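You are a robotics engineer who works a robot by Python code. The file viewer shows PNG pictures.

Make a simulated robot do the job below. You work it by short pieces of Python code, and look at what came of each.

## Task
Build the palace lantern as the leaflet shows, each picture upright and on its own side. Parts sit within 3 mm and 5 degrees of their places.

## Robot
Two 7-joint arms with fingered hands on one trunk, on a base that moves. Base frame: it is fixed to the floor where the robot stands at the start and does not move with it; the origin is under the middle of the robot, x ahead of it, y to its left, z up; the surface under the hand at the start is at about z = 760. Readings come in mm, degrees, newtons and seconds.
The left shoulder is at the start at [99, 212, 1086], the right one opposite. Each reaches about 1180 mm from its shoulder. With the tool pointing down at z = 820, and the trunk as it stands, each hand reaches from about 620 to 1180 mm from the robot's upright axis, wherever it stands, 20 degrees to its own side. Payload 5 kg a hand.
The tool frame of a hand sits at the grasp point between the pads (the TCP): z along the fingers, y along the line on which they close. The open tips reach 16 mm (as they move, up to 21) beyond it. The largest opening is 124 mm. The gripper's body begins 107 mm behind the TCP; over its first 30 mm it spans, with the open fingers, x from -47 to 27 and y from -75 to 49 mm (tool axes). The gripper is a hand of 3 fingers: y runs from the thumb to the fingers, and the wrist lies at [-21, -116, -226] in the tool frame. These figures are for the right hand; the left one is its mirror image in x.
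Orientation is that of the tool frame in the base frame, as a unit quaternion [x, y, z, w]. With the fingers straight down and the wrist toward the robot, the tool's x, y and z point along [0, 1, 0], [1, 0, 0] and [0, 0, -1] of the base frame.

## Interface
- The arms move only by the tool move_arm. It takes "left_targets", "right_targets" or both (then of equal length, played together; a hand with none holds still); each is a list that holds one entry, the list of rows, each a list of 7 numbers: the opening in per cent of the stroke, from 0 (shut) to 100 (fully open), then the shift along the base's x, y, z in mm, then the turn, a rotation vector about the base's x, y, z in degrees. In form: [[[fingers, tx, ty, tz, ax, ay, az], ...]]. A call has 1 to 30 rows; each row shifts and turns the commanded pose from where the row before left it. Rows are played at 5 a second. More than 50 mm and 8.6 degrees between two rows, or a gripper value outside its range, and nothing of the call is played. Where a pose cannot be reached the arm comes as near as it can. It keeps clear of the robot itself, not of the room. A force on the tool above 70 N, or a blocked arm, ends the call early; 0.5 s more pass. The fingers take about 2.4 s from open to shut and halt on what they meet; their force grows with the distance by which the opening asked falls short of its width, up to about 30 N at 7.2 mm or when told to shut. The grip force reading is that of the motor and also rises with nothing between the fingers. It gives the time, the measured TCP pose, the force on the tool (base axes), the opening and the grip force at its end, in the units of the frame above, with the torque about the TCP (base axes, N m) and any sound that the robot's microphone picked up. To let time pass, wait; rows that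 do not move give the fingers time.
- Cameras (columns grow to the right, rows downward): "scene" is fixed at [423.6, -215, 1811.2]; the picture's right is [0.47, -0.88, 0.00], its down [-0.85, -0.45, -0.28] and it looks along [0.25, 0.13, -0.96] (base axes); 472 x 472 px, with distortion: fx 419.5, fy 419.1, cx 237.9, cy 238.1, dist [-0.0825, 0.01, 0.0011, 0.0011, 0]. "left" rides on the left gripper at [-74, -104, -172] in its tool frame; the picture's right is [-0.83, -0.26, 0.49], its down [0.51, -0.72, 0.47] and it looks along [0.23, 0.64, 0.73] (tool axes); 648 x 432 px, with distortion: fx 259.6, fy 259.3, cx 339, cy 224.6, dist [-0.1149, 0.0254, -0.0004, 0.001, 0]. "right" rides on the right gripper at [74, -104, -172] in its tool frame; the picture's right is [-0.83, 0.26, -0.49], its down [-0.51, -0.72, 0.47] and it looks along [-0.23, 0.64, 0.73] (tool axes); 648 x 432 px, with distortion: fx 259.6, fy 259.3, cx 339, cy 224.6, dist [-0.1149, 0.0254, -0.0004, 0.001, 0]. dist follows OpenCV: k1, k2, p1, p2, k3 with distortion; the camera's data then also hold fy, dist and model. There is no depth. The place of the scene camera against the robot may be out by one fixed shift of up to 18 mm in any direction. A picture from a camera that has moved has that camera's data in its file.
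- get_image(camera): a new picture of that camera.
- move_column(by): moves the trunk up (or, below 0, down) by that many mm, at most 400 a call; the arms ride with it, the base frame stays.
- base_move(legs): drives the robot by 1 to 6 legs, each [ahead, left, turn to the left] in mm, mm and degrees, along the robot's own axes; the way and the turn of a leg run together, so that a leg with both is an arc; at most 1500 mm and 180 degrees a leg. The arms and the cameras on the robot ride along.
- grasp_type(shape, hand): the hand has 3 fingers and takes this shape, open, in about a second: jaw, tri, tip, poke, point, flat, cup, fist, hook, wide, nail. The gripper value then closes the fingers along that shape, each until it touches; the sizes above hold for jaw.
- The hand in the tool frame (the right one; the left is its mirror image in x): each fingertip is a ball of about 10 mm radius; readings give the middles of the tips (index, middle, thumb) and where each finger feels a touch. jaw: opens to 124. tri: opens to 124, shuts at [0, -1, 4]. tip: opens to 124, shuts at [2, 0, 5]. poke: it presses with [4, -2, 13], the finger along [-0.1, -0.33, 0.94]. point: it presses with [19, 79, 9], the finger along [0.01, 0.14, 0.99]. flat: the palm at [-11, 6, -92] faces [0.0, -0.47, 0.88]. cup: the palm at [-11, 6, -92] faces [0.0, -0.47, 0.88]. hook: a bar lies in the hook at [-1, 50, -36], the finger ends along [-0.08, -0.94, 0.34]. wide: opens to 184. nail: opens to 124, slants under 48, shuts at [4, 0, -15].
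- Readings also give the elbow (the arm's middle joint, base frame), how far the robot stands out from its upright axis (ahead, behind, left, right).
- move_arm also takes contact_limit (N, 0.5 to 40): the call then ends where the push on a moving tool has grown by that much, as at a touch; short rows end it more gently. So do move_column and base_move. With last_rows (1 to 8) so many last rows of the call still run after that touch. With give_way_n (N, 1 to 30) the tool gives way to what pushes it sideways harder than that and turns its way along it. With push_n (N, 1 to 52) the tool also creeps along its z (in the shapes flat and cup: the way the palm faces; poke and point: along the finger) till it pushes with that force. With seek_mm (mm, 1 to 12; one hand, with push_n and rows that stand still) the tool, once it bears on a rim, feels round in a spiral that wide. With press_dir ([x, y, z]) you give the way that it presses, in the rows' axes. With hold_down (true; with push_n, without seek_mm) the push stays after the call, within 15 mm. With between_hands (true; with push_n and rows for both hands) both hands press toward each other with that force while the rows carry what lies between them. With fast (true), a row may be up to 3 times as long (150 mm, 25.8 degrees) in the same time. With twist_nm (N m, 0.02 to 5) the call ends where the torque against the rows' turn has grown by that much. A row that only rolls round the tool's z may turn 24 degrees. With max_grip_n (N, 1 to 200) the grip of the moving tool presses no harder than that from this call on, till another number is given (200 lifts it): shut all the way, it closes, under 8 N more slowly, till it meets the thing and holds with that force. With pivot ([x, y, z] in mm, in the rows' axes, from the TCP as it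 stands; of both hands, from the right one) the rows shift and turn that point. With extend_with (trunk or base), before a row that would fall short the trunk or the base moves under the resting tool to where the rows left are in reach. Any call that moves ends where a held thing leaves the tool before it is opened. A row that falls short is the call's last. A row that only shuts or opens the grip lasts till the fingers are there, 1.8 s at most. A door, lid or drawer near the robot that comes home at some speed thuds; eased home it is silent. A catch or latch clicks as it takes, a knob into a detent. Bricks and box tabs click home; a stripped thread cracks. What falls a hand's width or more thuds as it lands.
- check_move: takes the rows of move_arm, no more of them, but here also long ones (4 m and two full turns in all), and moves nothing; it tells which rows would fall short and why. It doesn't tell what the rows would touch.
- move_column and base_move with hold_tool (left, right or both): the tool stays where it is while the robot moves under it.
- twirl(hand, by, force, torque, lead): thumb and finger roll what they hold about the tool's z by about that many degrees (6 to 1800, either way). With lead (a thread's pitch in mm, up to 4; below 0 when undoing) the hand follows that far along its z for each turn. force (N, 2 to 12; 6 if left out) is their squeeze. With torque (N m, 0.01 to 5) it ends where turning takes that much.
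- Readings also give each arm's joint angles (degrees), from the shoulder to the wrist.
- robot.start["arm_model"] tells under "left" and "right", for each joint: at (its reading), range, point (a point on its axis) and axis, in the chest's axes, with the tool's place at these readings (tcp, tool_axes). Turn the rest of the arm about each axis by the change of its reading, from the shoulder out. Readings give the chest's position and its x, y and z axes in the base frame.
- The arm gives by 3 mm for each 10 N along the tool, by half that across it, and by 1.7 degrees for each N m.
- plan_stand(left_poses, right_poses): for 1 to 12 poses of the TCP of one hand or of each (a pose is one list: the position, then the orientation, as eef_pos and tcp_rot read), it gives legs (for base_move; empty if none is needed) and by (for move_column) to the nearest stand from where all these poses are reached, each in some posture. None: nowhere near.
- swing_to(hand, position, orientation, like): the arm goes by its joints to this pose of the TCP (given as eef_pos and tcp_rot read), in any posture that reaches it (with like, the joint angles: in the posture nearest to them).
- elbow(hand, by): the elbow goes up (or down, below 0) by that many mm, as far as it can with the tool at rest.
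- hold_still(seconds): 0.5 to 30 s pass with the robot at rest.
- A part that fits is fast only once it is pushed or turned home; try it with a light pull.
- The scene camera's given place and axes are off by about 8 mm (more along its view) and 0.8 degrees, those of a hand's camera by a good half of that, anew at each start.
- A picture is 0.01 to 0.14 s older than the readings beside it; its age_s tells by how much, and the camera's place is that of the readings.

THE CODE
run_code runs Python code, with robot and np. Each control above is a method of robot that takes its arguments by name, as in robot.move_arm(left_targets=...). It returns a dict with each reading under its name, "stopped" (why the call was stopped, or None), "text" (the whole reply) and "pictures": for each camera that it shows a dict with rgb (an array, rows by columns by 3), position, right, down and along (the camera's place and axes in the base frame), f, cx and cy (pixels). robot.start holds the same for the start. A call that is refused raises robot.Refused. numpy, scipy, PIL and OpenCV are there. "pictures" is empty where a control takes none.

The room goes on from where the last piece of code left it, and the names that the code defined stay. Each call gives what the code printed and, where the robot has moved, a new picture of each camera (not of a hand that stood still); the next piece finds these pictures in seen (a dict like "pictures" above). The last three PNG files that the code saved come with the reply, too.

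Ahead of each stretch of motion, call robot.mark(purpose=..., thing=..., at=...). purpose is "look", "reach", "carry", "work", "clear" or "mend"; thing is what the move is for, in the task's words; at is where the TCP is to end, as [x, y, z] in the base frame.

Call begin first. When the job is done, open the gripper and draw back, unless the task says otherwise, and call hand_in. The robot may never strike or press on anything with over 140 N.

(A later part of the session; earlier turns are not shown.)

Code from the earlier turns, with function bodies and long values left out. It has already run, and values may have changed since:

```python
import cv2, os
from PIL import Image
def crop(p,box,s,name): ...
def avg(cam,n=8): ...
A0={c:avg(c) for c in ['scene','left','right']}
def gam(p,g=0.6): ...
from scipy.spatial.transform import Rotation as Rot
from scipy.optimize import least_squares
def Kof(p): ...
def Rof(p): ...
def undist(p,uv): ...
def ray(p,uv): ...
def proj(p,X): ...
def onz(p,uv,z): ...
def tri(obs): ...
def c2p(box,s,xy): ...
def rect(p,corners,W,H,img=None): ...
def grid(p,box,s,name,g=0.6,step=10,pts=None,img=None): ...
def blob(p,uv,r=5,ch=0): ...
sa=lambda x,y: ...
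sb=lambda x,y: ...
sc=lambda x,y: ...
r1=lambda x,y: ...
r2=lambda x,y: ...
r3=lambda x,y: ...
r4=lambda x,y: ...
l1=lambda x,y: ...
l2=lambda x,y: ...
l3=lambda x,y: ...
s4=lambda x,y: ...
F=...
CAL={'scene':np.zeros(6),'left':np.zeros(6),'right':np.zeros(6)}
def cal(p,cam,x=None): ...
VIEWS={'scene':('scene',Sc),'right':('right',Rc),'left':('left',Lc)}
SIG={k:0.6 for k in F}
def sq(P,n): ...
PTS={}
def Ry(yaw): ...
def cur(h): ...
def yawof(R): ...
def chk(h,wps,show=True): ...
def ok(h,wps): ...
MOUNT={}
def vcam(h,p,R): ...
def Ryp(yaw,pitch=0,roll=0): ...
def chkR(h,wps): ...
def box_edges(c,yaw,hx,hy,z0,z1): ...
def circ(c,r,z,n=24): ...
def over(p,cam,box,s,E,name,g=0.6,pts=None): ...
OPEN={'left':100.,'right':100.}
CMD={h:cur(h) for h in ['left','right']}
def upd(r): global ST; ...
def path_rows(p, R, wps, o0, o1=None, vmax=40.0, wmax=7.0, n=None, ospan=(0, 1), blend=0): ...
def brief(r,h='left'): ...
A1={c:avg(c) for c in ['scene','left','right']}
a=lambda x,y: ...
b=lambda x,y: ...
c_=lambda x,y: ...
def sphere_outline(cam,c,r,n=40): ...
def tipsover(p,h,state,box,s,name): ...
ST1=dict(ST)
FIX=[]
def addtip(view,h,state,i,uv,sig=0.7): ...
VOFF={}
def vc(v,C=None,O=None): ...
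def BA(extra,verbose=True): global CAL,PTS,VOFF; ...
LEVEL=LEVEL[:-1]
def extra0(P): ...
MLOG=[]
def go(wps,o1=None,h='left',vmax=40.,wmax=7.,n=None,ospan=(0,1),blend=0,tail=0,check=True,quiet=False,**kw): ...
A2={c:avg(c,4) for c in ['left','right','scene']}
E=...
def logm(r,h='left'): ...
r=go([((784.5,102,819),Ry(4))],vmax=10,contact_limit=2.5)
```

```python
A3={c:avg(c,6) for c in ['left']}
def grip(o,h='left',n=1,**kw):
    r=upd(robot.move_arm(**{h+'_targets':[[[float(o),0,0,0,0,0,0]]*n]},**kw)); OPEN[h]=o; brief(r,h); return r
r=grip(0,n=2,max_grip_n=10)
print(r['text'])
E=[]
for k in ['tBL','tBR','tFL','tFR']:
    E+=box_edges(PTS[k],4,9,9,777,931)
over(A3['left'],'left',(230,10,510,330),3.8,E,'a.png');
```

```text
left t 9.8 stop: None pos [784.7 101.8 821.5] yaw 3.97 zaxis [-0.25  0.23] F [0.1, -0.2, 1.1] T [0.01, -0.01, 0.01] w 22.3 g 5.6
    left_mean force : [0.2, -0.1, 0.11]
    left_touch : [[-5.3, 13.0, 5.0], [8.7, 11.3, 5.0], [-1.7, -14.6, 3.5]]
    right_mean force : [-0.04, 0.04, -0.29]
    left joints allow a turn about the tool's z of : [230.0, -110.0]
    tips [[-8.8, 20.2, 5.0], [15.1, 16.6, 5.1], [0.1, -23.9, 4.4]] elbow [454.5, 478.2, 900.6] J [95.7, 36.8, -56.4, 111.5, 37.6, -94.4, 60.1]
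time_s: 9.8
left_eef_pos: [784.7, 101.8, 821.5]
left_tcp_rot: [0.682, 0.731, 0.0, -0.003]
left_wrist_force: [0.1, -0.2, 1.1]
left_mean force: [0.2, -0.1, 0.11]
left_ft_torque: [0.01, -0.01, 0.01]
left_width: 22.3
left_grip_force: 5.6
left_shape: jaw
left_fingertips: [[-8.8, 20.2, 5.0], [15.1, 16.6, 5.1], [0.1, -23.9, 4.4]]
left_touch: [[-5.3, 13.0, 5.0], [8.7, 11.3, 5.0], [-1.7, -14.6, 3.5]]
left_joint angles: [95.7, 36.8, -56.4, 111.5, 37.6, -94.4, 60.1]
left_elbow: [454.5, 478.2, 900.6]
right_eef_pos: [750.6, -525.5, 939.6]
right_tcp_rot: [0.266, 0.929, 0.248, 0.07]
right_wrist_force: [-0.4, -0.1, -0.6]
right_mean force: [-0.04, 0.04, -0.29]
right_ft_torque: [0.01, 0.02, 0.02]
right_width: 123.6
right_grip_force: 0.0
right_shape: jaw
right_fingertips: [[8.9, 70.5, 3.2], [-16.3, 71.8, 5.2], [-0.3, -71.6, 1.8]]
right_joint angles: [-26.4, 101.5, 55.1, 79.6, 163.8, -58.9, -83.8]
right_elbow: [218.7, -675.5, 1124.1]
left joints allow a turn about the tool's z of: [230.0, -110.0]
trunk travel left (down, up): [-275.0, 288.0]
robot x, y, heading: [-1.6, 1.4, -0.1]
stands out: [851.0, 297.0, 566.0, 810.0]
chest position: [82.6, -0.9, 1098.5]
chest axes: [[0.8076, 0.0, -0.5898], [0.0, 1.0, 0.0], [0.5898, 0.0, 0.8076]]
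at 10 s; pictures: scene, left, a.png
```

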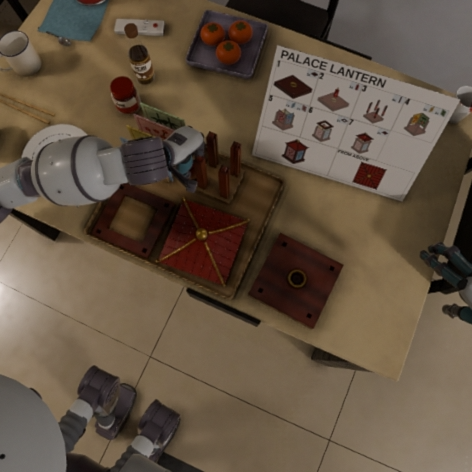

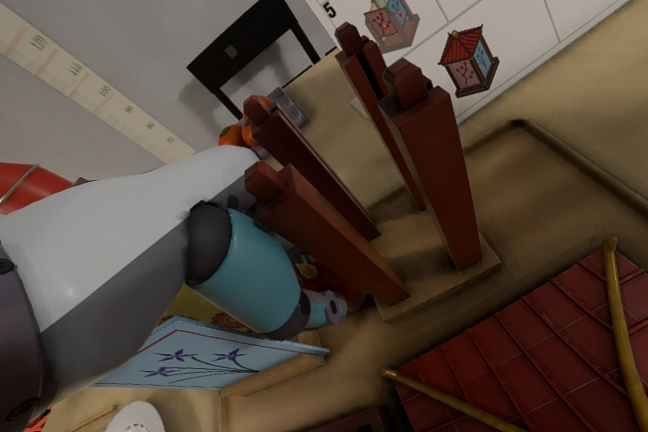

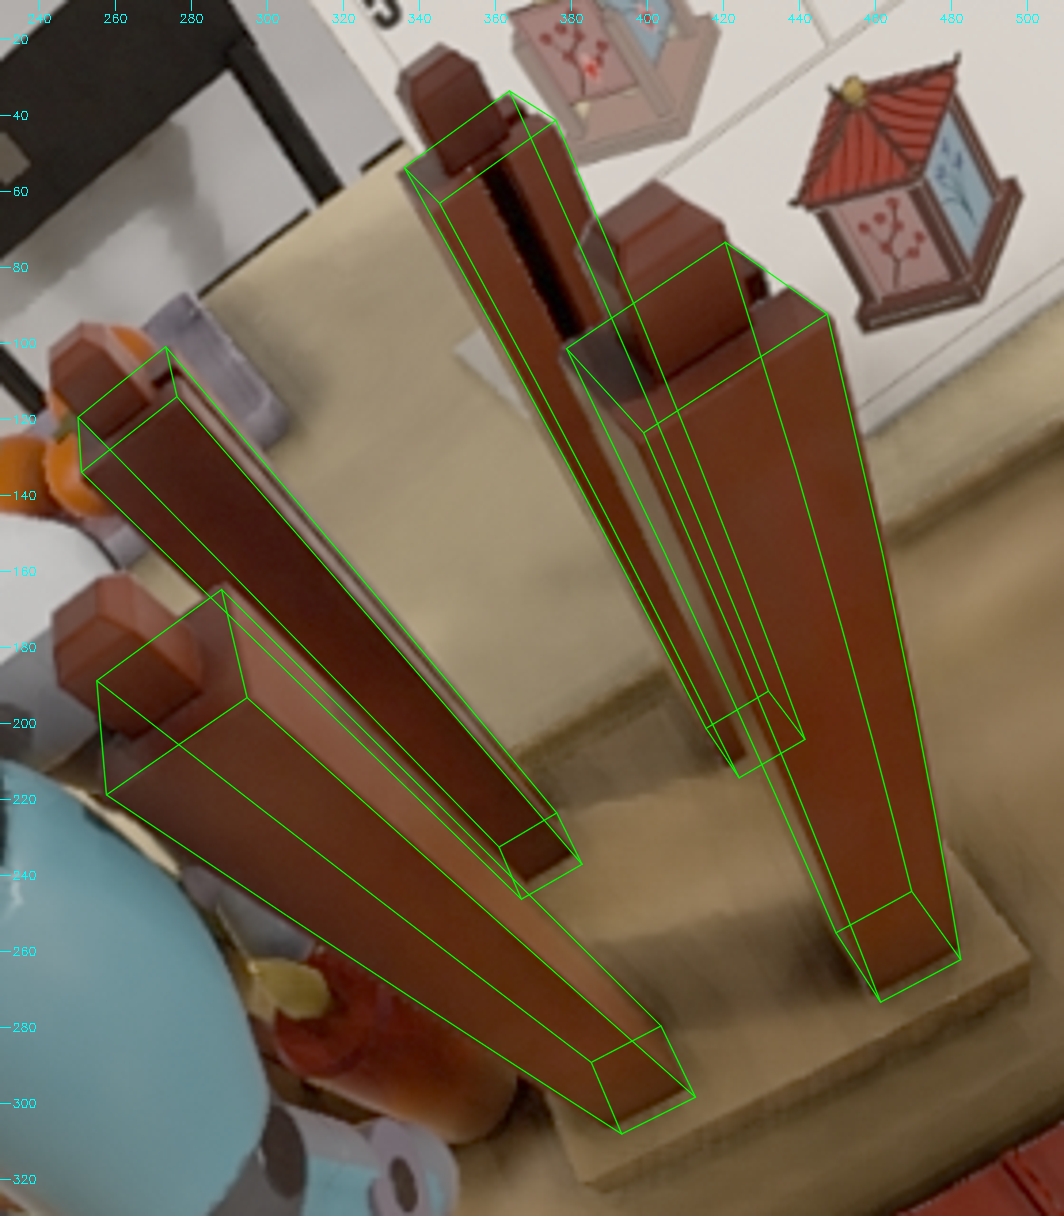

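```python
robot.mark(purpose='carry',thing='candle',at=[650.8,-262.2,843])
r=go([((784.5,102,940),Ry(4))],vmax=25)
r=go([((784.5,102,1022),Ry(4)),((730,-50,1022),Ry(-15)),((650.8,-262.2,930),Ry(-45)),((650.8,-262.2,872),Ry(-45))],blend=0.8)
A4={c:avg(c,6) for c in ['left','right']}
```

```text
left t 11.6 stop: None pos [785.3 100.9 942.8] yaw 3.97 zaxis [-0.17  0.16] F [-0.5, 0.5, -0.4] T [0.03, -0.03, -0.01] w 20.6 g 7.2
    left_touch : [[-6.4, 13.0, 4.5], [10.1, 10.9, 4.9], [-1.3, -14.8, 3.7]]
    left joints allow a turn about the tool's z of : [220.0, -130.0]
    tips [[-8.8, 20.2, 5.0], [15.1, 16.6, 5.1], [0.3, -23.9, 3.2]] elbow [490.8, 462.6, 959.6] J [105.1, 34.7, -52.3, 110.5, 45.4, -103.1, 58.2]
    cmd [784.5 102.  940. ] mount [ -70.51 -103.74 -171.92]
left t 15.2 stop: None pos [ 653.2 -262.6  875.2] yaw -45.08 zaxis [0.06 0.15] F [0.4, 0.6, -0.4] T [-0.01, -0.05, 0.0] w 18.6 g 7.1
    left_touch : [[-6.5, 13.3, 5.3], [10.0, 10.4, 5.3], [0.3, -15.0, 4.5]]
    left joints allow a turn about the tool's z of : [200.0, -140.0]
    tips [[-8.7, 18.4, 5.5], [15.1, 16.6, 5.1], [-0.5, -23.8, 3.9]] elbow [558.7, 247.7, 953.4] J [108.4, 8.7, -70.0, 105.3, 50.8, -83.7, 42.5]
    cmd [ 650.8 -262.2  872. ] mount [ -73.87 -105.66 -171.58]
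at 15 s; pictures: scene, left
```

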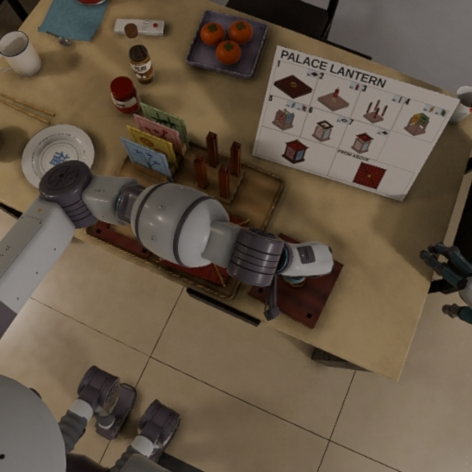

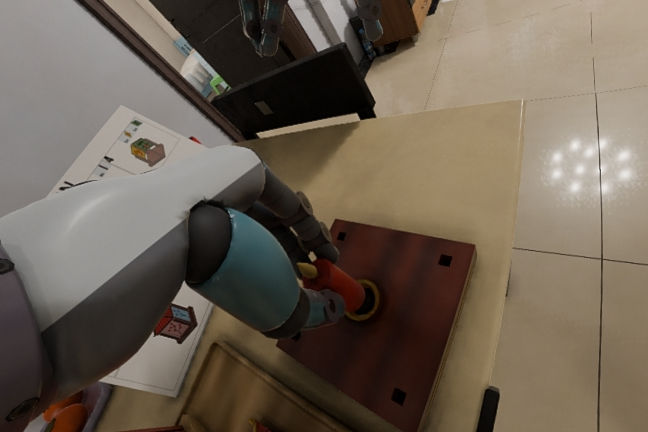

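```python
p,R=cur('left'); cc=p+R.apply([0.5,-0.6,0])
E=circ(PTS['ring'],22,802)+circ(PTS['ring'],16.5,802)+circ(cc,14.5,p[2]-53.5)+circ(cc,14.5,p[2]+5)
for k in ['hBL','hBR','hFL','hFR']: E+=box_edges(PTS[k],-0.35,4.7,4.7,790,790)
E+=box_edges(PTS['ring'],-0.35,87.4,87.4,790,790)
over(A4['left'],'left',(270,205,490,432),5,E,'a.png'); over(A4['right'],'right',(60,130,240,280),6,E,'b.png');
grid(A4['right'],(130,150,200,230),14,'c.png');
```

```text
at 15 s; pictures: a.png, b.png, c.png
```

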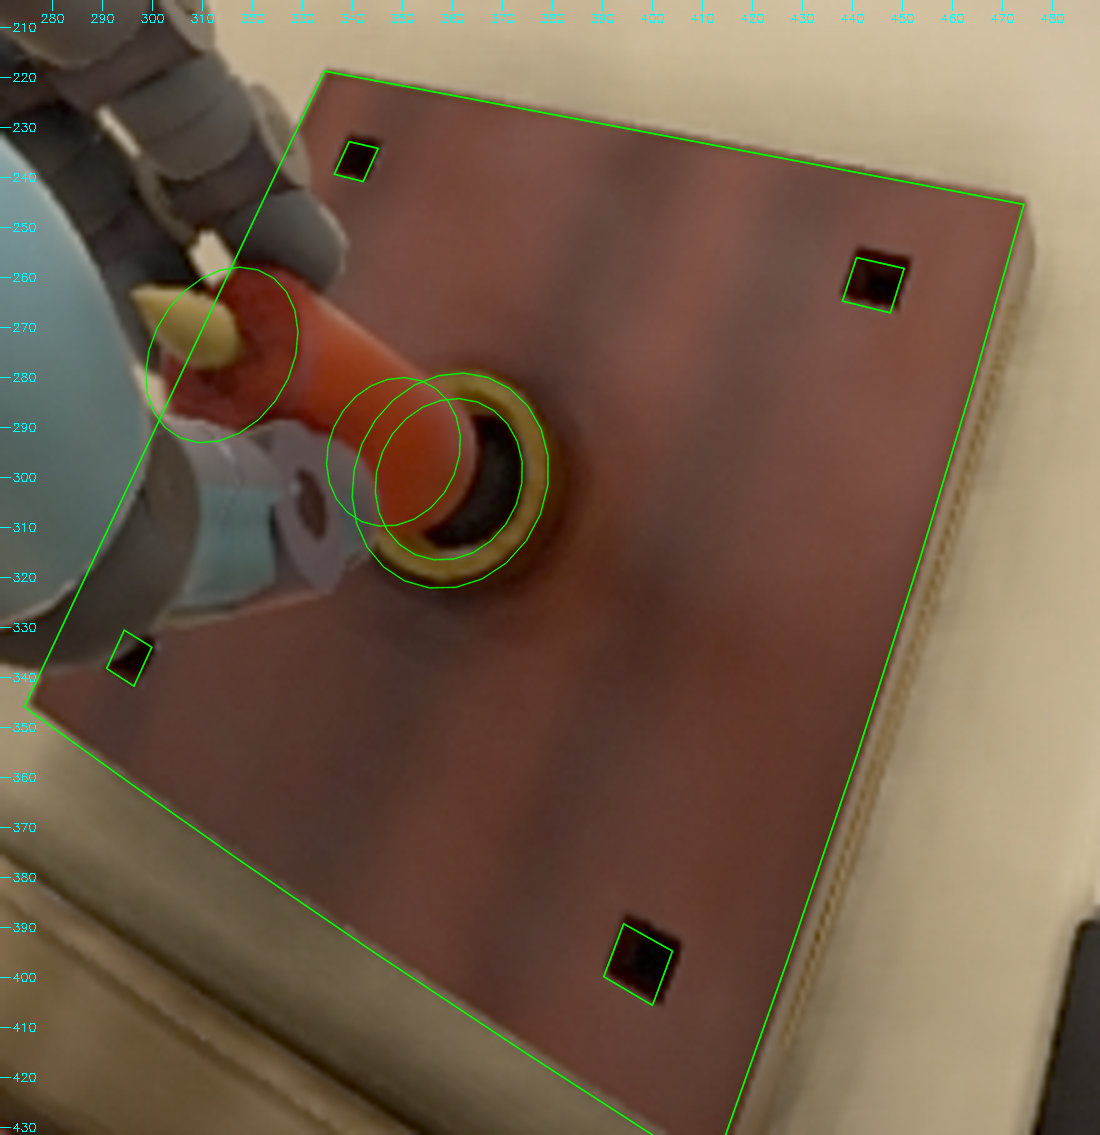

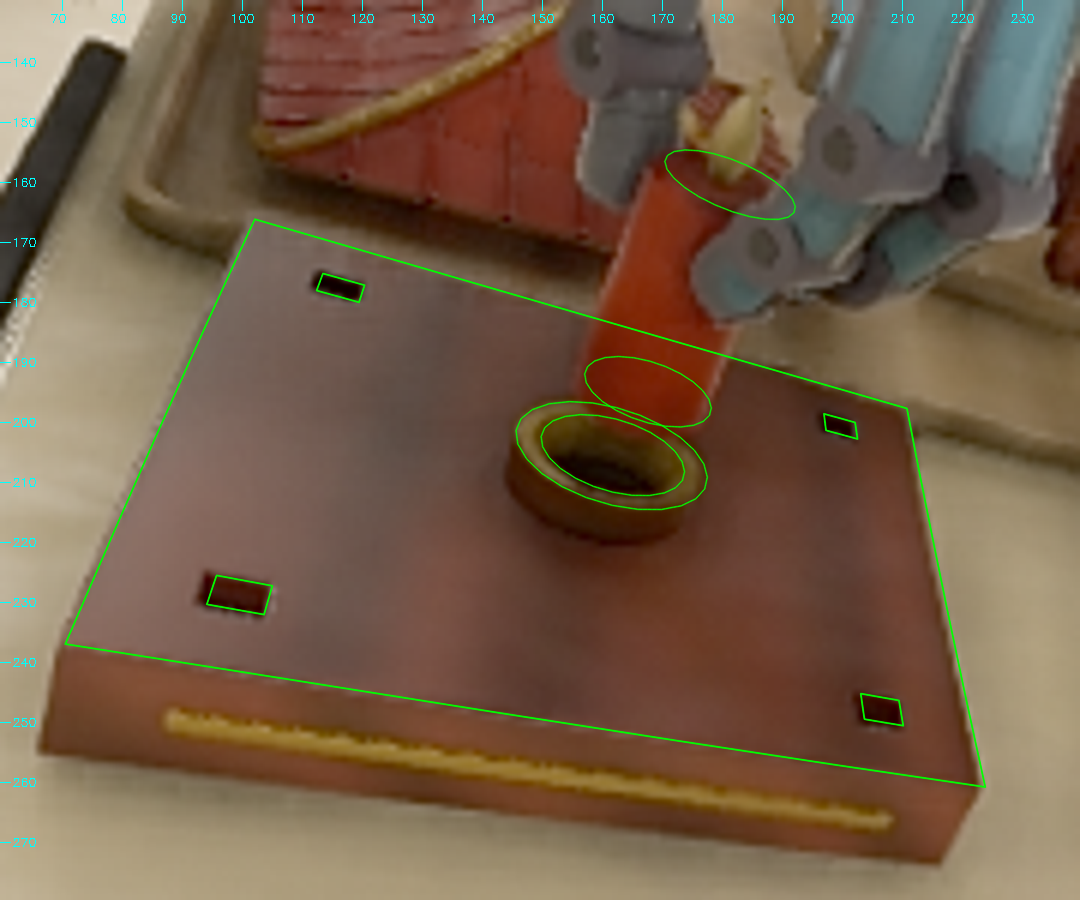

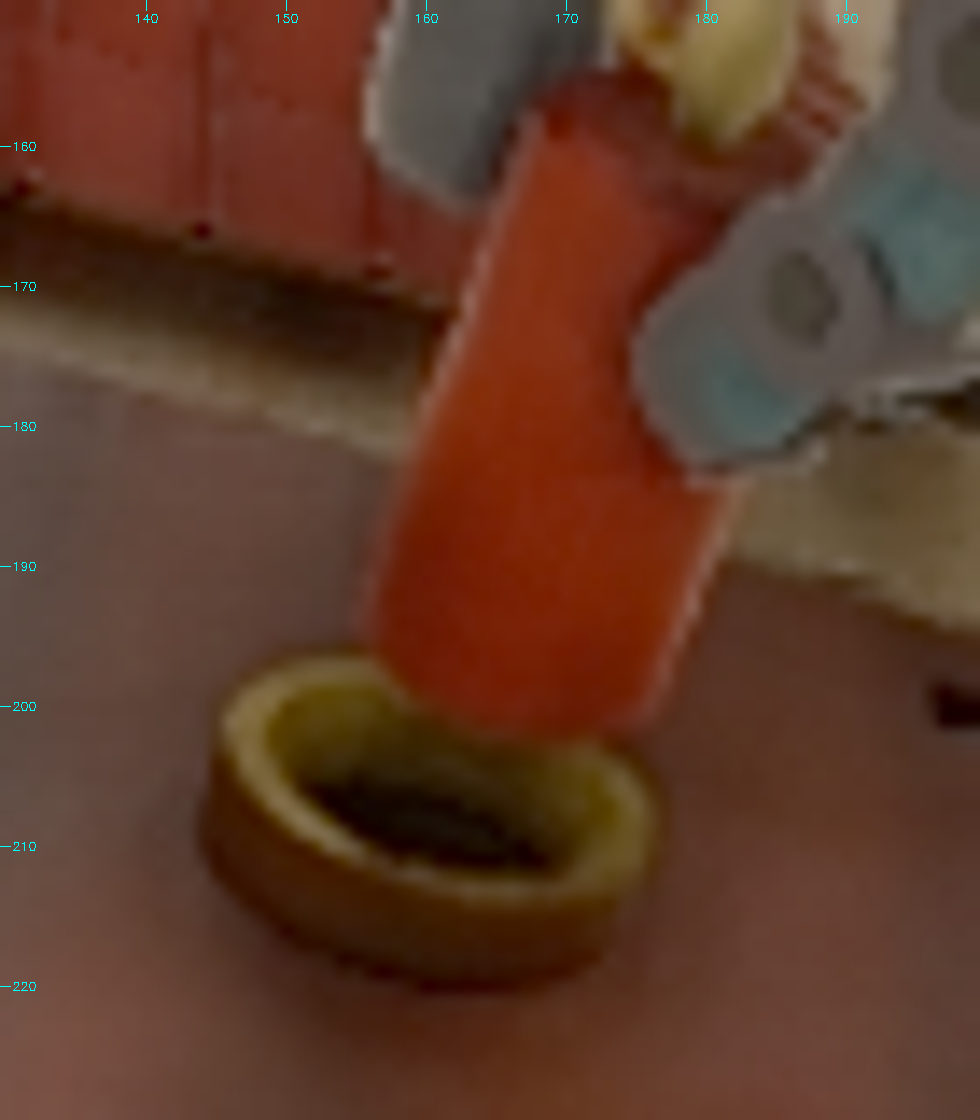

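```python
MM=np.array([-72.3,-104.0,-172.5]); MR=Rot.from_matrix([m[2] for m in MLOG if m[0]=='left']+[MOUNT['left'][1]]).mean().as_matrix()
def tcp_cam(c):
    R=Rot.from_matrix(Rof(c).T@MR); return c['position']-R.apply(MM),R
VIEWS['L4']=('left',A4['left']); L4=A4['left']; a=lambda x,y:c2p((270,205),5,(x,y))
for k,xy,rr_ in [('hBR',(356,159),7),('hFR',(878,280),10),('hFL',(642,960),12)]: F[k]['L4']=blob(L4,a(*xy),rr_)
F['cBR']['L4']=a(323,67);F['cFR']['L4']=a(1028,199);F['cBL']['L4']=a(28,705)
# redo fingertip anchors with the camera-derived TCP
P,R=tcp_cam(A1['left'])
for j,i in [(0,0),(1,1)]: FIX[j]=(FIX[j][0],P+R.apply(ST1['left_fingertips'][i]),FIX[j][2],FIX[j][3])
P,R=tcp_cam(A0['left'])
for j,i in [(2,1),(3,0),(4,2)]: FIX[j]=(FIX[j][0],P+R.apply(robot.start['left_fingertips'][i]),FIX[j][2],FIX[j][3])
BA(extra0,['hBL','hBR','hFL','hFR','ring','cBR','cFR','cBL','tBL','tBR','tFL','tFR'])
p,R=tcp_cam(L4); print(p,yawof(R))
cc=p+R.apply([0.5,-0.6,0])
E=circ(PTS['ring'],22,802)+circ(PTS['ring'],16.5,802)+circ(cc,15,p[2]-56)+circ(cc,15,p[2]+4)
over(A4['left'],'left',(290,245,390,335),11,E,'a.png'); over(A4['right'],'right',(130,140,200,230),12,E,'b.png');
```

```text
cost 42.96629580647203 311 147
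scene [-10.82   1.85  19.13  -0.7    1.04   0.18] [3.96 5.49 1.42 0.3  0.22 0.08]
left [11.48 -0.41  2.62 -0.48  0.25  0.05] [0.79 0.96 0.88 0.2  0.15 0.11]
right [-0.24 -0.74 -4.3  -0.04 -0.14  0.1 ] [0.79 0.77 1.13 0.11 0.12 0.09]
fix [[-0.1, 0.3], [-0.2, 0.1], [-0.2, -0.0], [-0.0, -1.2], [-1.0, -1.8], [-0.2, 0.1], [-0.3, 0.5], [1.7, -3.3]]
{'right': [-0.08, -0.04, -0.14, 0.02, -0.04, -0.01], 'left': [-0.17, -0.03, 0.05, -0.01, -0.02, 0.0], 'L1': [0.21, -0.15, -0.06, 0.02, 0.02, -0.02], 'R1': [0.08, 0.04, 0.11, -0.02, 0.04, 0.02], 'L4': [-0.01, 0.17, 0.01, -0.02, 0.01, 0.02]}
hBL [ 715.54 -198.03  790.16] sd [0.6 0.5 0.7] {'scene': [0.1, -0.1], 'right': [-0.1, 0.0], 'R1': [0.2, 0.3]}
hBR [ 714.94 -327.78  789.83] sd [0.6 0.5 0.7] {'scene': [-0.0, -0.1], 'right': [0.1, -0.0], 'R1': [-0.1, -0.2], 'L4': [-0.0, 0.1]}
hFL [ 585.84 -197.39  790.2 ] sd [0.6 0.5 0.7] {'scene': [0.1, 0.1], 'right': [0.0, 0.0], 'R1': [-0.1, 0.1], 'L4': [-0.0, 0.0]}
hFR [ 585.22 -327.16  790.01] sd [0.7 0.5 0.7] {'scene': [-0.1, 0.2], 'right': [0.0, -0.1], 'R1': [0.0, -0.1], 'L4': [0.1, 0.0]}
cBL [ 738.46 -175.64  789.99] sd [0.7 0.7 0.7] {'scene': [-0.2, -0.1], 'right': [-0.4, 0.3], 'R1': [-0.2, -0.5], 'L4': [-0.1, -0.3]}
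cBR [ 737.26 -350.5   790.12] sd [0.7 0.6 0.7] {'scene': [0.1, -0.1], 'right': [0.0, -0.2], 'R1': [-0.1, 0.4], 'L4': [0.6, -0.1]}
cFR [ 562.38 -349.3   790.03] sd [0.7 0.6 0.7] {'scene': [0.6, -0.5], 'right': [0.0, -0.2], 'R1': [-0.2, 0.1], 'L4': [-0.2, -0.0]}
ring [ 650.37 -262.59  802.08] sd [0.6 0.5 1.2] {'scene': [0.2, 0.1], 'right': [0.3, 0.1], 'R1': [0.4, 0.1]}
tBL [829.59  62.25 941.33] sd [1.  0.8 1. ] {'scene': [-0.1, -0.9], 'left': [0.6, 0.0], 'right': [0.4, -0.1], 'L1': [-0.4, 0.6], 'R1': [0.3, 0.3]}
tBR [832.79   0.27 941.34] sd [1.  0.8 1. ] {'scene': [-0.1, -0.5], 'left': [-0.2, 0.5], 'right': [-0.3, -0.3], 'L1': [0.8, -0.3]}
tFL [763.77  57.59 941.39] sd [0.9 0.8 1. ] {'scene': [-0.6, -0.7], 'left': [-0.1, 0.7], 'L1': [0.7, -0.2], 'R1': [0.5, 0.4]}
tFR [767.96  -3.34 941.26] sd [0.9 0.8 1. ] {'scene': [-0.1, -0.4], 'right': [-0.6, -0.5], 'L1': [0.5, -0.4]}
[ 650.96 -263.13  874.38] -45.15879579375734
at 15 s; pictures: a.png, b.png
```

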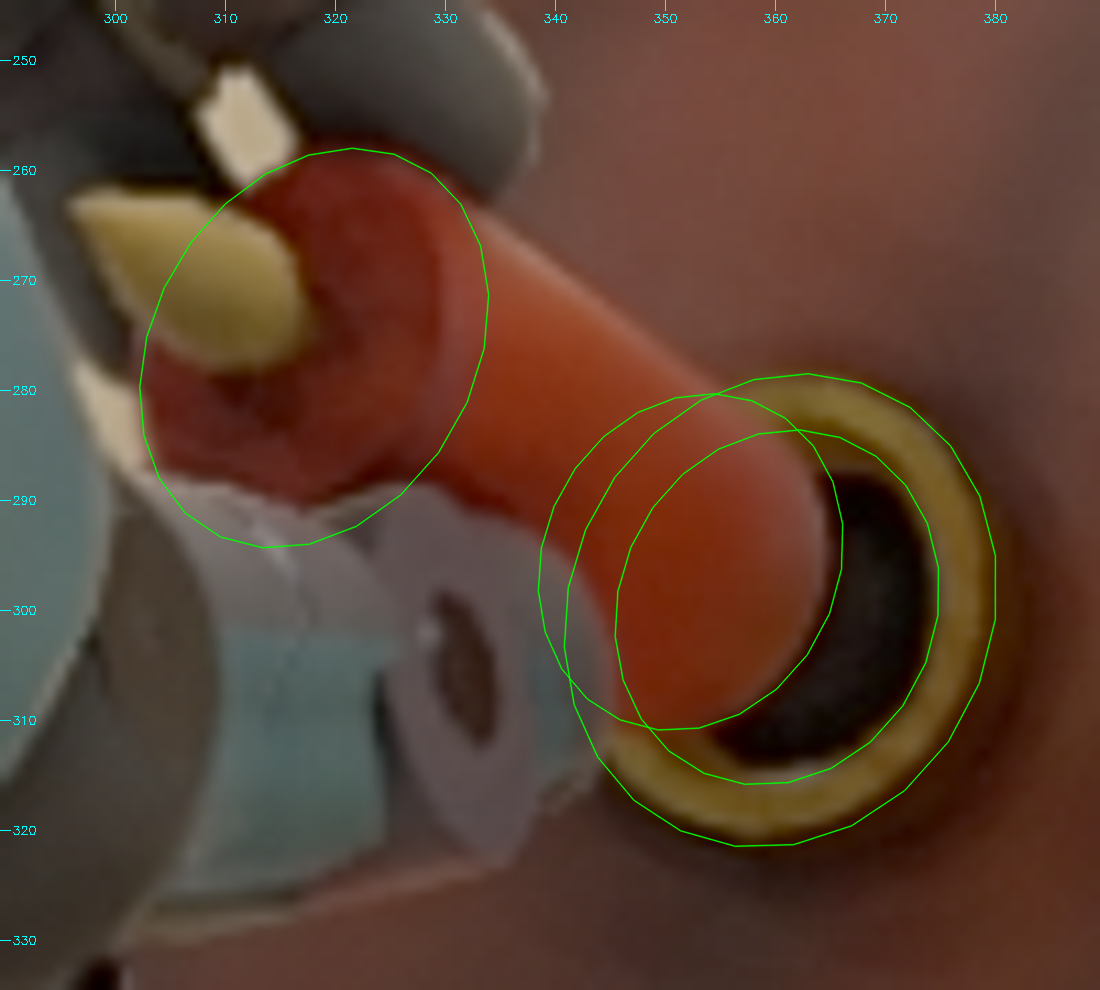

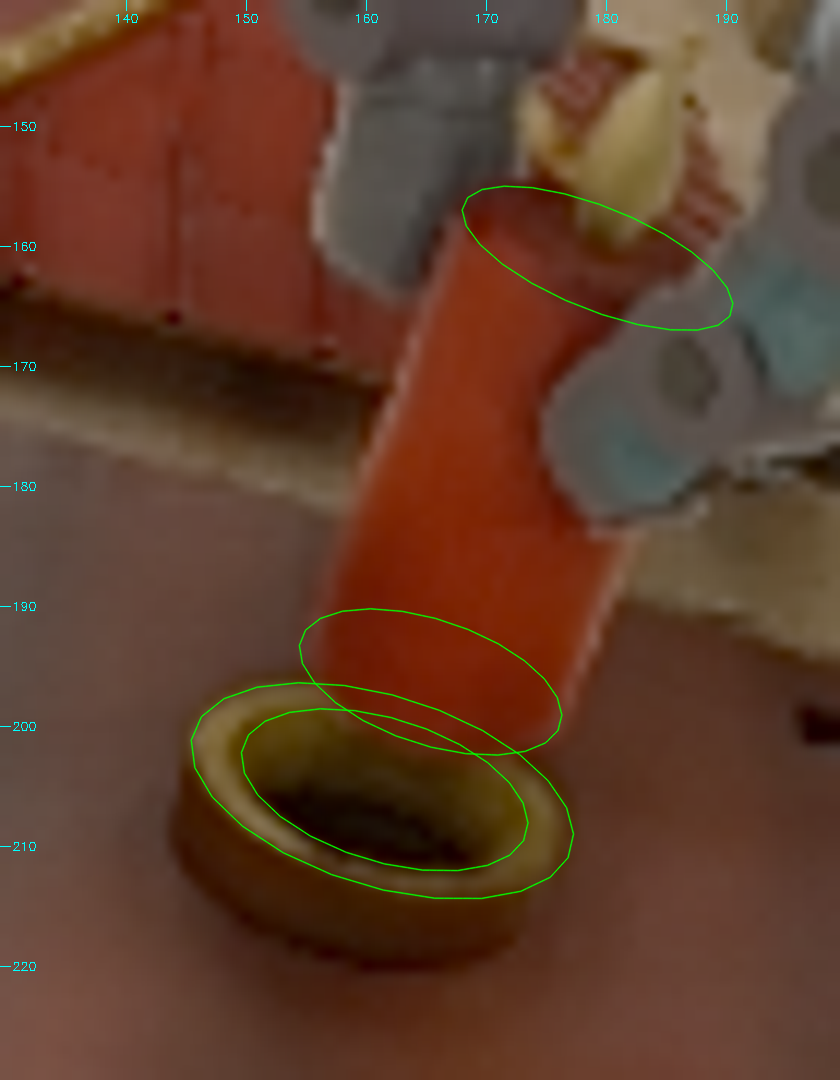

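```python
r=go([((649.8,-262.6,862),Ry(-45)),((649.8,-262.6,839),Ry(-45))],vmax=4,contact_limit=4)
print(tcp_cam(robot.get_image(camera='left')['pictures']['left'])[0])
grid(avg('right',4),(130,140,200,230),10,'c.png');
```

```text
left t 17.6 stop: stopped in row 9 (left hand): the force on the tool changed by as much as was asked; the commanded pose now lies on the row's line, as far along as the tool got pos [ 650.6 -263.6  849.3] yaw -45.23 zaxis [ 0.19 -0.17] F [1.7, -1.7, -0.6] T [-0.02, -0.04, -0.05] w 19.3 g 9.1
    left_touch : [[-5.3, 14.0, 5.2], [10.0, 10.7, 4.8], [-0.9, -15.5, 2.9]]
    left joints allow a turn about the tool's z of : [200.0, -130.0]
    heard : snap
    stopped in row 9 (left hand) : the force on the tool changed by as much as was asked; the commanded pose now lies on the row's line, as far along as the tool got
    tips [[-9.2, 19.7, 4.7], [15.7, 17.6, 4.7], [-0.2, -23.3, 3.9]] elbow [552.7, 254.2, 936.4] J [106.8, 9.4, -71.7, 105.6, 48.9, -81.7, 42.9]
    cmd [ 650.6 -263.6  849.3] mount [ -72.63 -103.6  -170.89]
[ 650.9  -264.3   847.89]
at 18 s; pictures: scene, left, c.png
```

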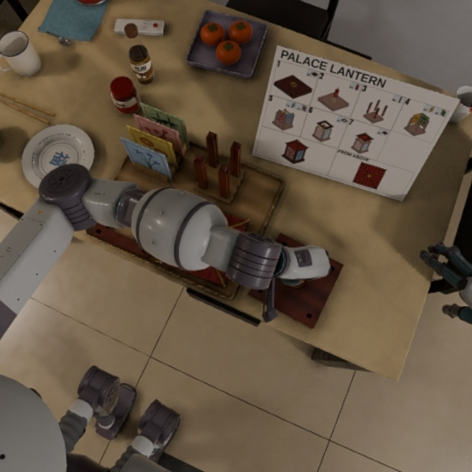

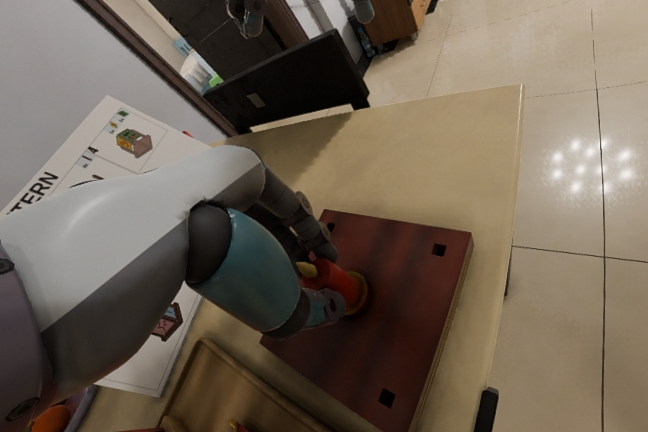

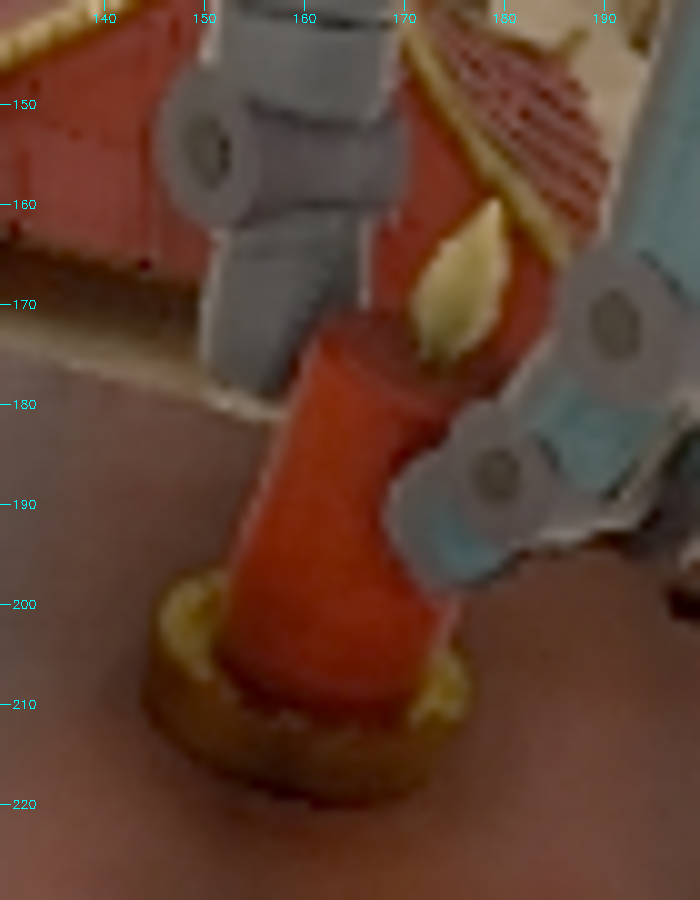

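```python
def here(h='left'):
    c=robot.get_image(camera=h)['pictures'][h]; return tcp_cam(c)
def rel(d,o=None,h='left',tail=2,n=1,**kw):
    o=OPEN[h] if o is None else o
    rows=[[float(o),*[float(v)/n for v in d],0,0,0]]*n+[[float(o),0,0,0,0,0,0]]*tail
    r=upd(robot.move_arm(**{h+'_targets':[rows]},**kw)); OPEN[h]=o
    p,R=here(); print('rel',d,'stop',r['stopped'],'tcp',p,'F',r.get('left_mean force',r['left_wrist_force']),'T',r['left_ft_torque'],'heard',r.get('heard'),'w',r['left_width'],'g',r['left_grip_force'],'touch',r.get('left_touch'))
    return r
robot.mark(purpose='work',thing='candle',at=[650.5,-263,847])
r=rel((0,0,-1.8))
r=rel((0,0,2.8))
```

```text
rel (0, 0, -1.8) stop None tcp [ 649.2  -262.45  848.42] F [1.49, -3.18, 0.96] T [0.03, -0.03, -0.09] heard None w 20.7 g 9.9 touch [[-5.1, 14.1, 5.0], [11.1, 10.2, 5.0], [0.0, -13.6, 2.4]]
rel (0, 0, 2.8) stop None tcp [ 650.18 -263.69  848.3 ] F [1.43, -2.94, -2.92] T [-0.04, -0.04, 0.0] heard None w 19.9 g 10.0 touch [[-5.8, 14.0, 5.2], [11.1, 11.0, 5.7], [-0.5, -14.0, 3.3]]
at 19 s; pictures: scene
```

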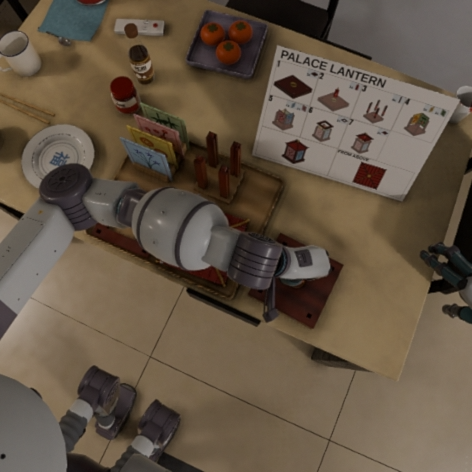

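```python
robot.mark(purpose='clear',thing='candle',at=[650.5,-263,849])
r=upd(robot.grasp_type(shape='tri',hand='left')); OPEN['left']=100; brief(r)
P,R=tcp_cam(A1['left']); aa=lambda x,y:c2p((240,170),6,(x,y))
for nm,u,v in [('DIP',aa(487,296),c_(690,662)),('PIP',aa(372,142),c_(747,598)),('thIP',aa(585,925),c_(472,497))]:
    X,e=tri([(vc('L1'),u),(vc('R1'),v)]); print(nm,R.inv().apply(X-P),e)
A5={c:avg(c,6) for c in ['left','right']}
E=circ(PTS['ring'],15,790)+circ(PTS['ring'],15,850)
over(A5['left'],'left',(290,245,390,335),8,E,'a.png'); over(A5['right'],'right',(120,140,220,230),8,E,'b.png');
for w in [((585,-327,1035),0),((585,-327,930),0)],[((715,-328,1035),-90),((715,-328,930),-90)],[((585,-327,1035),-90),((585,-327,930),-90)]: print(ok('left',list(w)))
```

```text
left t 19.8 stop: None pos [ 649.6 -261.7  850.9] yaw -45.23 zaxis [0.02 0.26] F [0.1, 0.3, 0.0] T [0.0, -0.01, 0.0] w 115.1 g 0.1
    tips [[-11.8, 68.0, 5.3], [11.5, 69.5, 5.5], [-1.5, -67.7, 2.8]] elbow [553.8, 254.2, 942.4] J [107.0, 9.2, -71.6, 105.5, 49.4, -82.2, 42.8]
DIP [-19.13  44.41  -9.78] [0.2306757800958239, 0.23067578009578757]
PIP [-22.52  49.98 -40.86] [0.18801895364936563, 0.18801895364929277]
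thIP [-12.31 -49.43 -19.33] [0.6271428116831548, 0.6271428116833484]
ok
ok
ok
at 22 s; pictures: scene, left, a.png, b.png
```

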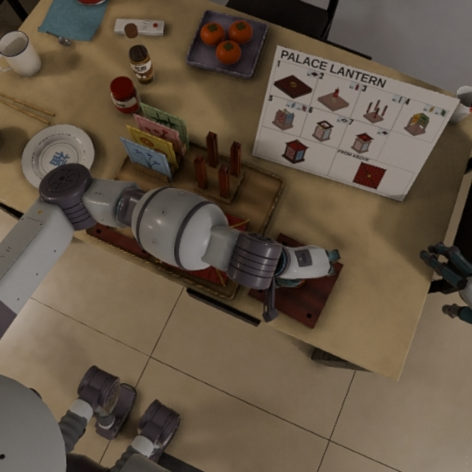

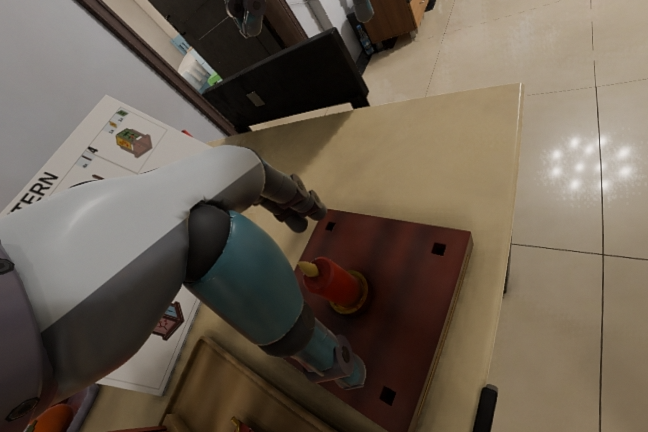

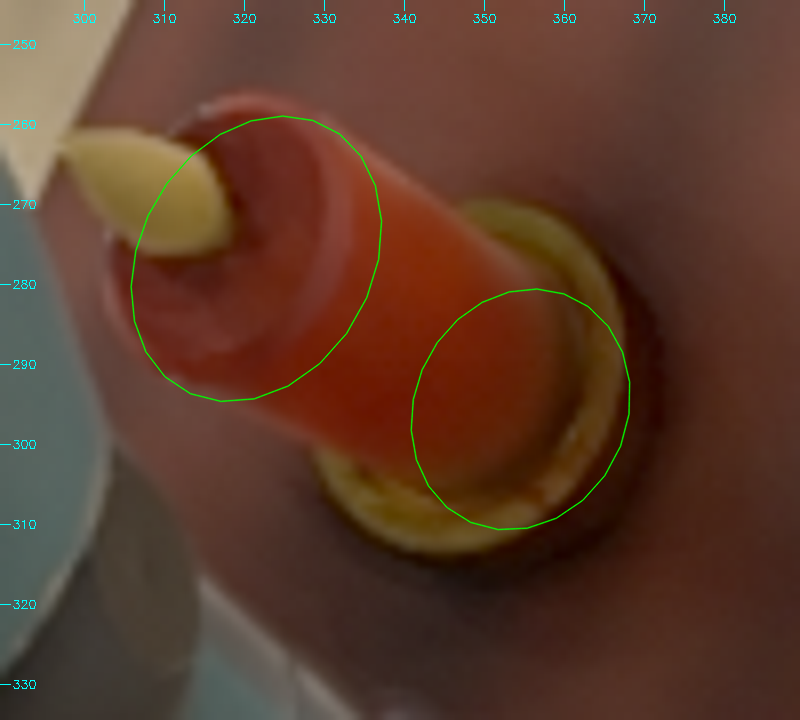

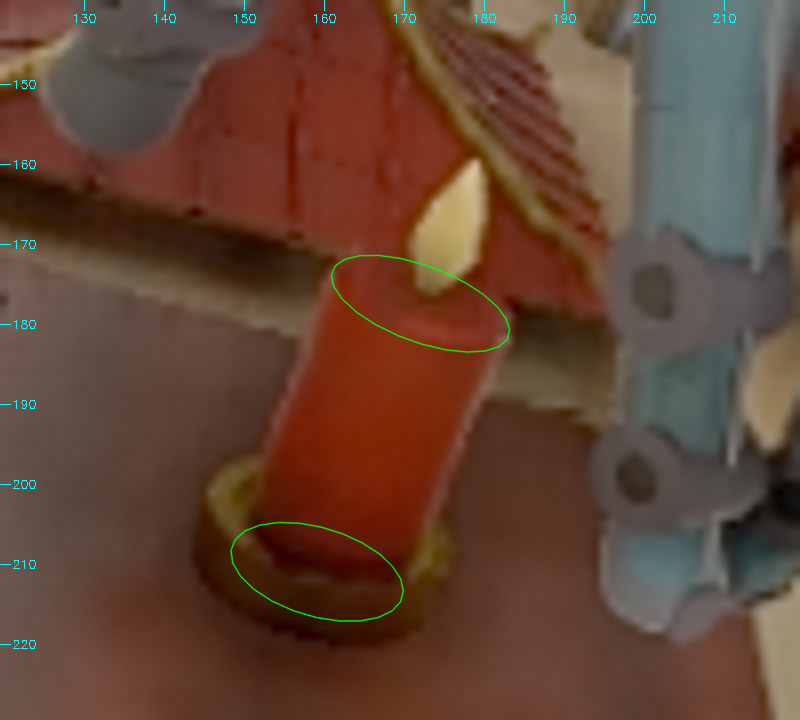

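```python
from scipy.ndimage import map_coordinates
def Rz(a): return Rot.from_euler('z',a,degrees=True).as_matrix()
def Rm(yaw,tx=0,ty=0):  # tx,ty: lean of the up axis toward +x,+y in degrees
    return Rot.from_rotvec(np.radians([-ty,tx,0])).as_matrix()@Rz(yaw)
class Box:
    def __init__(s,o,R,lo,hi,use=True,skip=()): s.o=np.array(o,float);s.R=R;s.lo=np.array(lo,float);s.hi=np.array(hi,float);s.use=use;s.skip=skip
    def edges(s):
        E=[]
        for ax in range(3):
            i,j=[k for k in range(3) if k!=ax]
            for si in(0,1):
                for sj in (0,1):
                    a=s.lo.copy(); a[i]=(s.lo,s.hi)[si][i]; a[j]=(s.lo,s.hi)[sj][j]; b=a.copy(); b[ax]=s.hi[ax]
                    if ax!=2 and (('bot' in s.skip and sj==0) or ('top' in s.skip and sj==1)): continue
                    if ax==2 and 'vert' in s.skip: continue
                    E.append((s.o+s.R@a,s.o+s.R@b))
        return E
    def hides(s,C,X,m=0.25):
        c=(C-s.o)@s.R; x=(X-s.o)@s.R; d=x-c; d[np.abs(d)<1e-9]=1e-9
        t1=(s.lo+m-c)/d;t2=(s.hi-m-c)/d
        tn=np.minimum(t1,t2).max(1);tf=np.maximum(t1,t2).min(1)
        return (tn<tf)&(tn<1)&(tf>0)
HANDL=np.array([[0,210],[110,172],[225,140],[262,145],[275,170],[312,188],[345,235],[342,262],[305,272],[305,280],[345,285],[358,320],[340,345],[280,358],[240,340],[185,300],[120,375],[50,410],[0,432]])
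HANDR=np.array([[338,215],[395,148],[440,150],[648,215],[648,432],[590,432],[470,300],[385,355],[330,395],[295,385],[300,345],[345,290],[365,245]])
def segs(M): 
    E=[]
    for m in M:
        if isinstance(m,Box):
            if m.use: E+=m.edges()
        else: E.append(m)
    return np.array(E)
def samples(cam,M,masks,sp=3.,endm=1.5):
    E=segs(M); I=[];T=[]
    for i,(A,B) in enumerate(E):
        if min((A-cam['position'])@cam['along'],(B-cam['position'])@cam['along'])<30: continue
        uv=proj(cam,[A,B]);L=np.linalg.norm(uv[1]-uv[0])
        if L<2*endm+0.5 or L>3000: continue
        n=max(1,int((L-2*endm)/sp)+1); t=np.linspace(endm/L,1-endm/L,n) if n>1 else [0.5]
        I+=[i]*n;T+=list(t)
    I=np.array(I);T=np.array(T); X=E[I,0]+T[:,None]*(E[I,1]-E[I,0]); v=np.ones(len(X),bool)
    for m in M:
        if isinstance(m,Box): v&=~m.hides(cam['position'],X)
    uv=proj(cam,X); H,W=cam['rgb'].shape[:2]; v&=(uv[:,0]>4)&(uv[:,0]<W-5)&(uv[:,1]>4)&(uv[:,1]<H-5)
    c=(X-cam['position'])@Rof(cam).T; v&=(c[:,0]**2+c[:,1]**2)<3.2*c[:,2]**2
    for pl in masks: v&=np.array([cv2.pointPolygonTest(np.array(pl,np.float32),(float(a),float(b)),False)<0 for a,b in uv])
    return I[v],T[v]
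def measure(cam,M,I,T,rng,thr=2.0):
    E=segs(M); X=E[I,0]+T[:,None]*(E[I,1]-E[I,0]); d=E[I,1]-E[I,0]; d/=np.linalg.norm(d,axis=1)[:,None]
    uv=proj(cam,X); t=proj(cam,X+0.5*d)-uv; t/=np.linalg.norm(t,axis=1)[:,None]; n=np.c_[-t[:,1],t[:,0]]
    img=cam['f32'] if 'f32' in cam else cam['rgb'].astype(float)
    off=np.arange(-rng-1,rng+1.01,0.25); prof=0
    for a in (-1.2,-0.4,0.4,1.2):
        Pp=uv[:,None]+off[None,:,None]*n[:,None]+a*t[:,None]
        prof=prof+np.stack([map_coordinates(img[...,c],[Pp[...,1],Pp[...,0]],order=1,mode='nearest') for c in range(3)],-1)/4
    g=np.linalg.norm(prof[:,4:]-prof[:,:-4],axis=2); o=off[2:-2]
    sc_=g*np.exp(-0.5*(o/(rng*0.9))**2); k=sc_[:,2:-2].argmax(1)+2; ii=np.arange(len(k))
    gm=g[ii,k]; good=(gm>thr)&(k>2)&(k<len(o)-3)
    w=np.clip(g-0.6*gm[:,None],0,None)*(np.abs(o[None]-o[k][:,None])<=1.0); e=(w*o).sum(1)/np.maximum(w.sum(1),1e-9)
    return uv+e[:,None]*n,n,good,np.clip(gm/12,0.3,1)
def efit(model,par,views,rngs=(3,2,1.5,1.5),camsig=(0.9,0.1),sig=0.6,show=True,offs=None):
    # par: name->(value,sigma); views: name->(camera kind,picture,masks); model(p,view)->list
    names=list(par); x0=np.array([par[k][0] for k in names],float); s0=np.array([par[k][1] for k in names],float); vs=list(views); n=len(names)
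    x=np.r_[x0,np.ravel([np.zeros(6) if offs is None or v not in offs else offs[v] for v in vs])]
    cs=np.r_[[camsig[0]]*3,[camsig[1]]*3]
    def cams(x): return {v:cal(views[v][1],views[v][0],CAL[views[v][0]]+x[n+6*i:n+6*i+6]) for i,v in enumerate(vs)}
    for rng in rngs:
        p=dict(zip(names,x)); C=cams(x); D={}
        for v in vs:
            M=model(p,v); I,T=samples(C[v],M,views[v][2]); q,nn,good,w=measure(C[v],M,I,T,rng); D[v]=(I[good],T[good],q[good],nn[good],w[good])
        def res(x,det=False):
            p=dict(zip(names,x)); C=cams(x); r=[];dd={}
            for v in vs:
                I,T,q,nn,w=D[v]; E=segs(model(p,v)); X=E[I,0]+T[:,None]*(E[I,1]-E[I,0]); e=((proj(C[v],X)-q)*nn).sum(1); dd[v]=e
                z=e*w/sig; r.append(np.sign(z)*np.sqrt(np.log1p((z/0.8)**2))*0.8)
            r.append((x[:n]-x0)/s0); r.append((x[n:].reshape(-1,6)/cs).ravel())
            return dd if det else np.concatenate(r)
        s=least_squares(res,x,x_scale='jac',max_nfev=15,diff_step=None); x=s.x
    sd=np.sqrt(np.diag(np.linalg.inv(s.jac.T@s.jac))); p=dict(zip(names,x)); dd=res(x,True)
    if show:
        print({k:(round(p[k],2),round(sd[i],2)) for i,k in enumerate(names) if s0[i]>0.011}.__str__().replace('np.float64',''))
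        for i,v in enumerate(vs): print(' ',v,len(dd[v]),'med|e| %.2f'%np.median(np.abs(dd[v])),'off',x[n+6*i:n+6*i+6])
    return p,cams(x),{v:x[n+6*i:n+6*i+6] for i,v in enumerate(vs)}
def show(cam,M,box,s,name,g=0.6,masks=()):
    a=grid(cam,box,s,name,g,step=10 if s>=4 else 20); E=segs(M); I,T=samples(cam,M,masks,sp=max(0.7,6/s),endm=0.1); X=E[I,0]+T[:,None]*(E[I,1]-E[I,0])
    for u,v in (proj(cam,X)-np.array(box[:2])+0.5)*s-0.5: cv2.circle(a,(int(round(u*16)),int(round(v*16))),12,(0,255,0),-1,cv2.LINE_AA,4)
    Image.fromarray(a).save(name); return a
def m_stand(p,v):
    M=[]
    for k in ['BL','BR','FL','FR']:
        R=Rm(p['yaw'+k],p['tx'+k],p['ty'+k]); o=[p['x'+k],p['y'+k],p['zt']]; w=p['w']/2; t=p['tw']/2
        M+=[Box(o,R,[-w,-w,-p['H']],[w,w,0]),Box(o,R,[-t,-t,0],[t,t,p['th']],skip=('top',))]
    return M
par={'zt':(931,2),'H':(151,3),'w':(18,1),'tw':(9,1),'th':(7,0.01)}
for k in ['BL','BR','FL','FR']: par.update({'x'+k:(PTS['t'+k][0],2),'y'+k:(PTS['t'+k][1],2),'yaw'+k:(4,3),'tx'+k:(0,.5),'ty'+k:(0,.5)})
V={'L0':('left',A0['left'],[]),'R0':('right',A0['right'],[]),'L1':('left',A1['left'],[]),'L2':('left',A2['left'],[]),'L3':('left',A3['left'],[]),'R1':('right',A1['right'],[])}
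ps,Cs,Os=efit(m_stand,par,V)
show(Cs['L3'],m_stand(ps,0),(230,10,510,330),3.8,'a.png'); show(Cs['L3'],m_stand(ps,0),(325,15,460,140),9,'b.png');
```

```text
{'zt': ((929.75), (0.53)), 'H': ((149.41), (0.41)), 'w': ((19.63), (0.05)), 'tw': ((9.86), (0.07)), 'xBL': ((830.29), (0.48)), 'yBL': ((62.42), (0.43)), 'yawBL': ((5.15), (0.24)), 'txBL': ((0.02), (0.1)), 'tyBL': ((-0.22), (0.07)), 'xBR': ((834.23), (0.48)), 'yBR': ((0.05), (0.42)), 'yawBR': ((-0.71), (0.23)), 'txBR': ((0.2), (0.1)), 'tyBR': ((0.12), (0.06)), 'xFL': ((764.55), (0.42)), 'yFL': ((58.02), (0.42)), 'yawFL': ((3.6), (0.17)), 'txFL': ((0.09), (0.07)), 'tyFL': ((-0.08), (0.06)), 'xFR': ((768.41), (0.42)), 'yFR': ((-3.56), (0.41)), 'yawFR': ((3.56), (0.16)), 'txFR': ((0.12), (0.07)), 'tyFR': ((-0.09), (0.05))}
  L0 364 med|e| 0.15 off [-0.49 -0.13 -0.27  0.09  0.01  0.01]
  R0 375 med|e| 0.18 off [-0.14 -0.51  0.01  0.07 -0.02  0.  ]
  L1 332 med|e| 0.23 off [ 0.73 -0.47 -0.15  0.03 -0.03 -0.06]
  L2 504 med|e| 0.16 off [-0.3   0.31 -0.13  0.04 -0.02  0.07]
  L3 812 med|e| 0.16 off [ 0.91  1.17 -0.55  0.05 -0.01 -0.06]
  R1 209 med|e| 0.19 off [ 0.31 -0.11  0.44  0.02  0.06  0.01]
at 22 s; pictures: a.png, b.png
```

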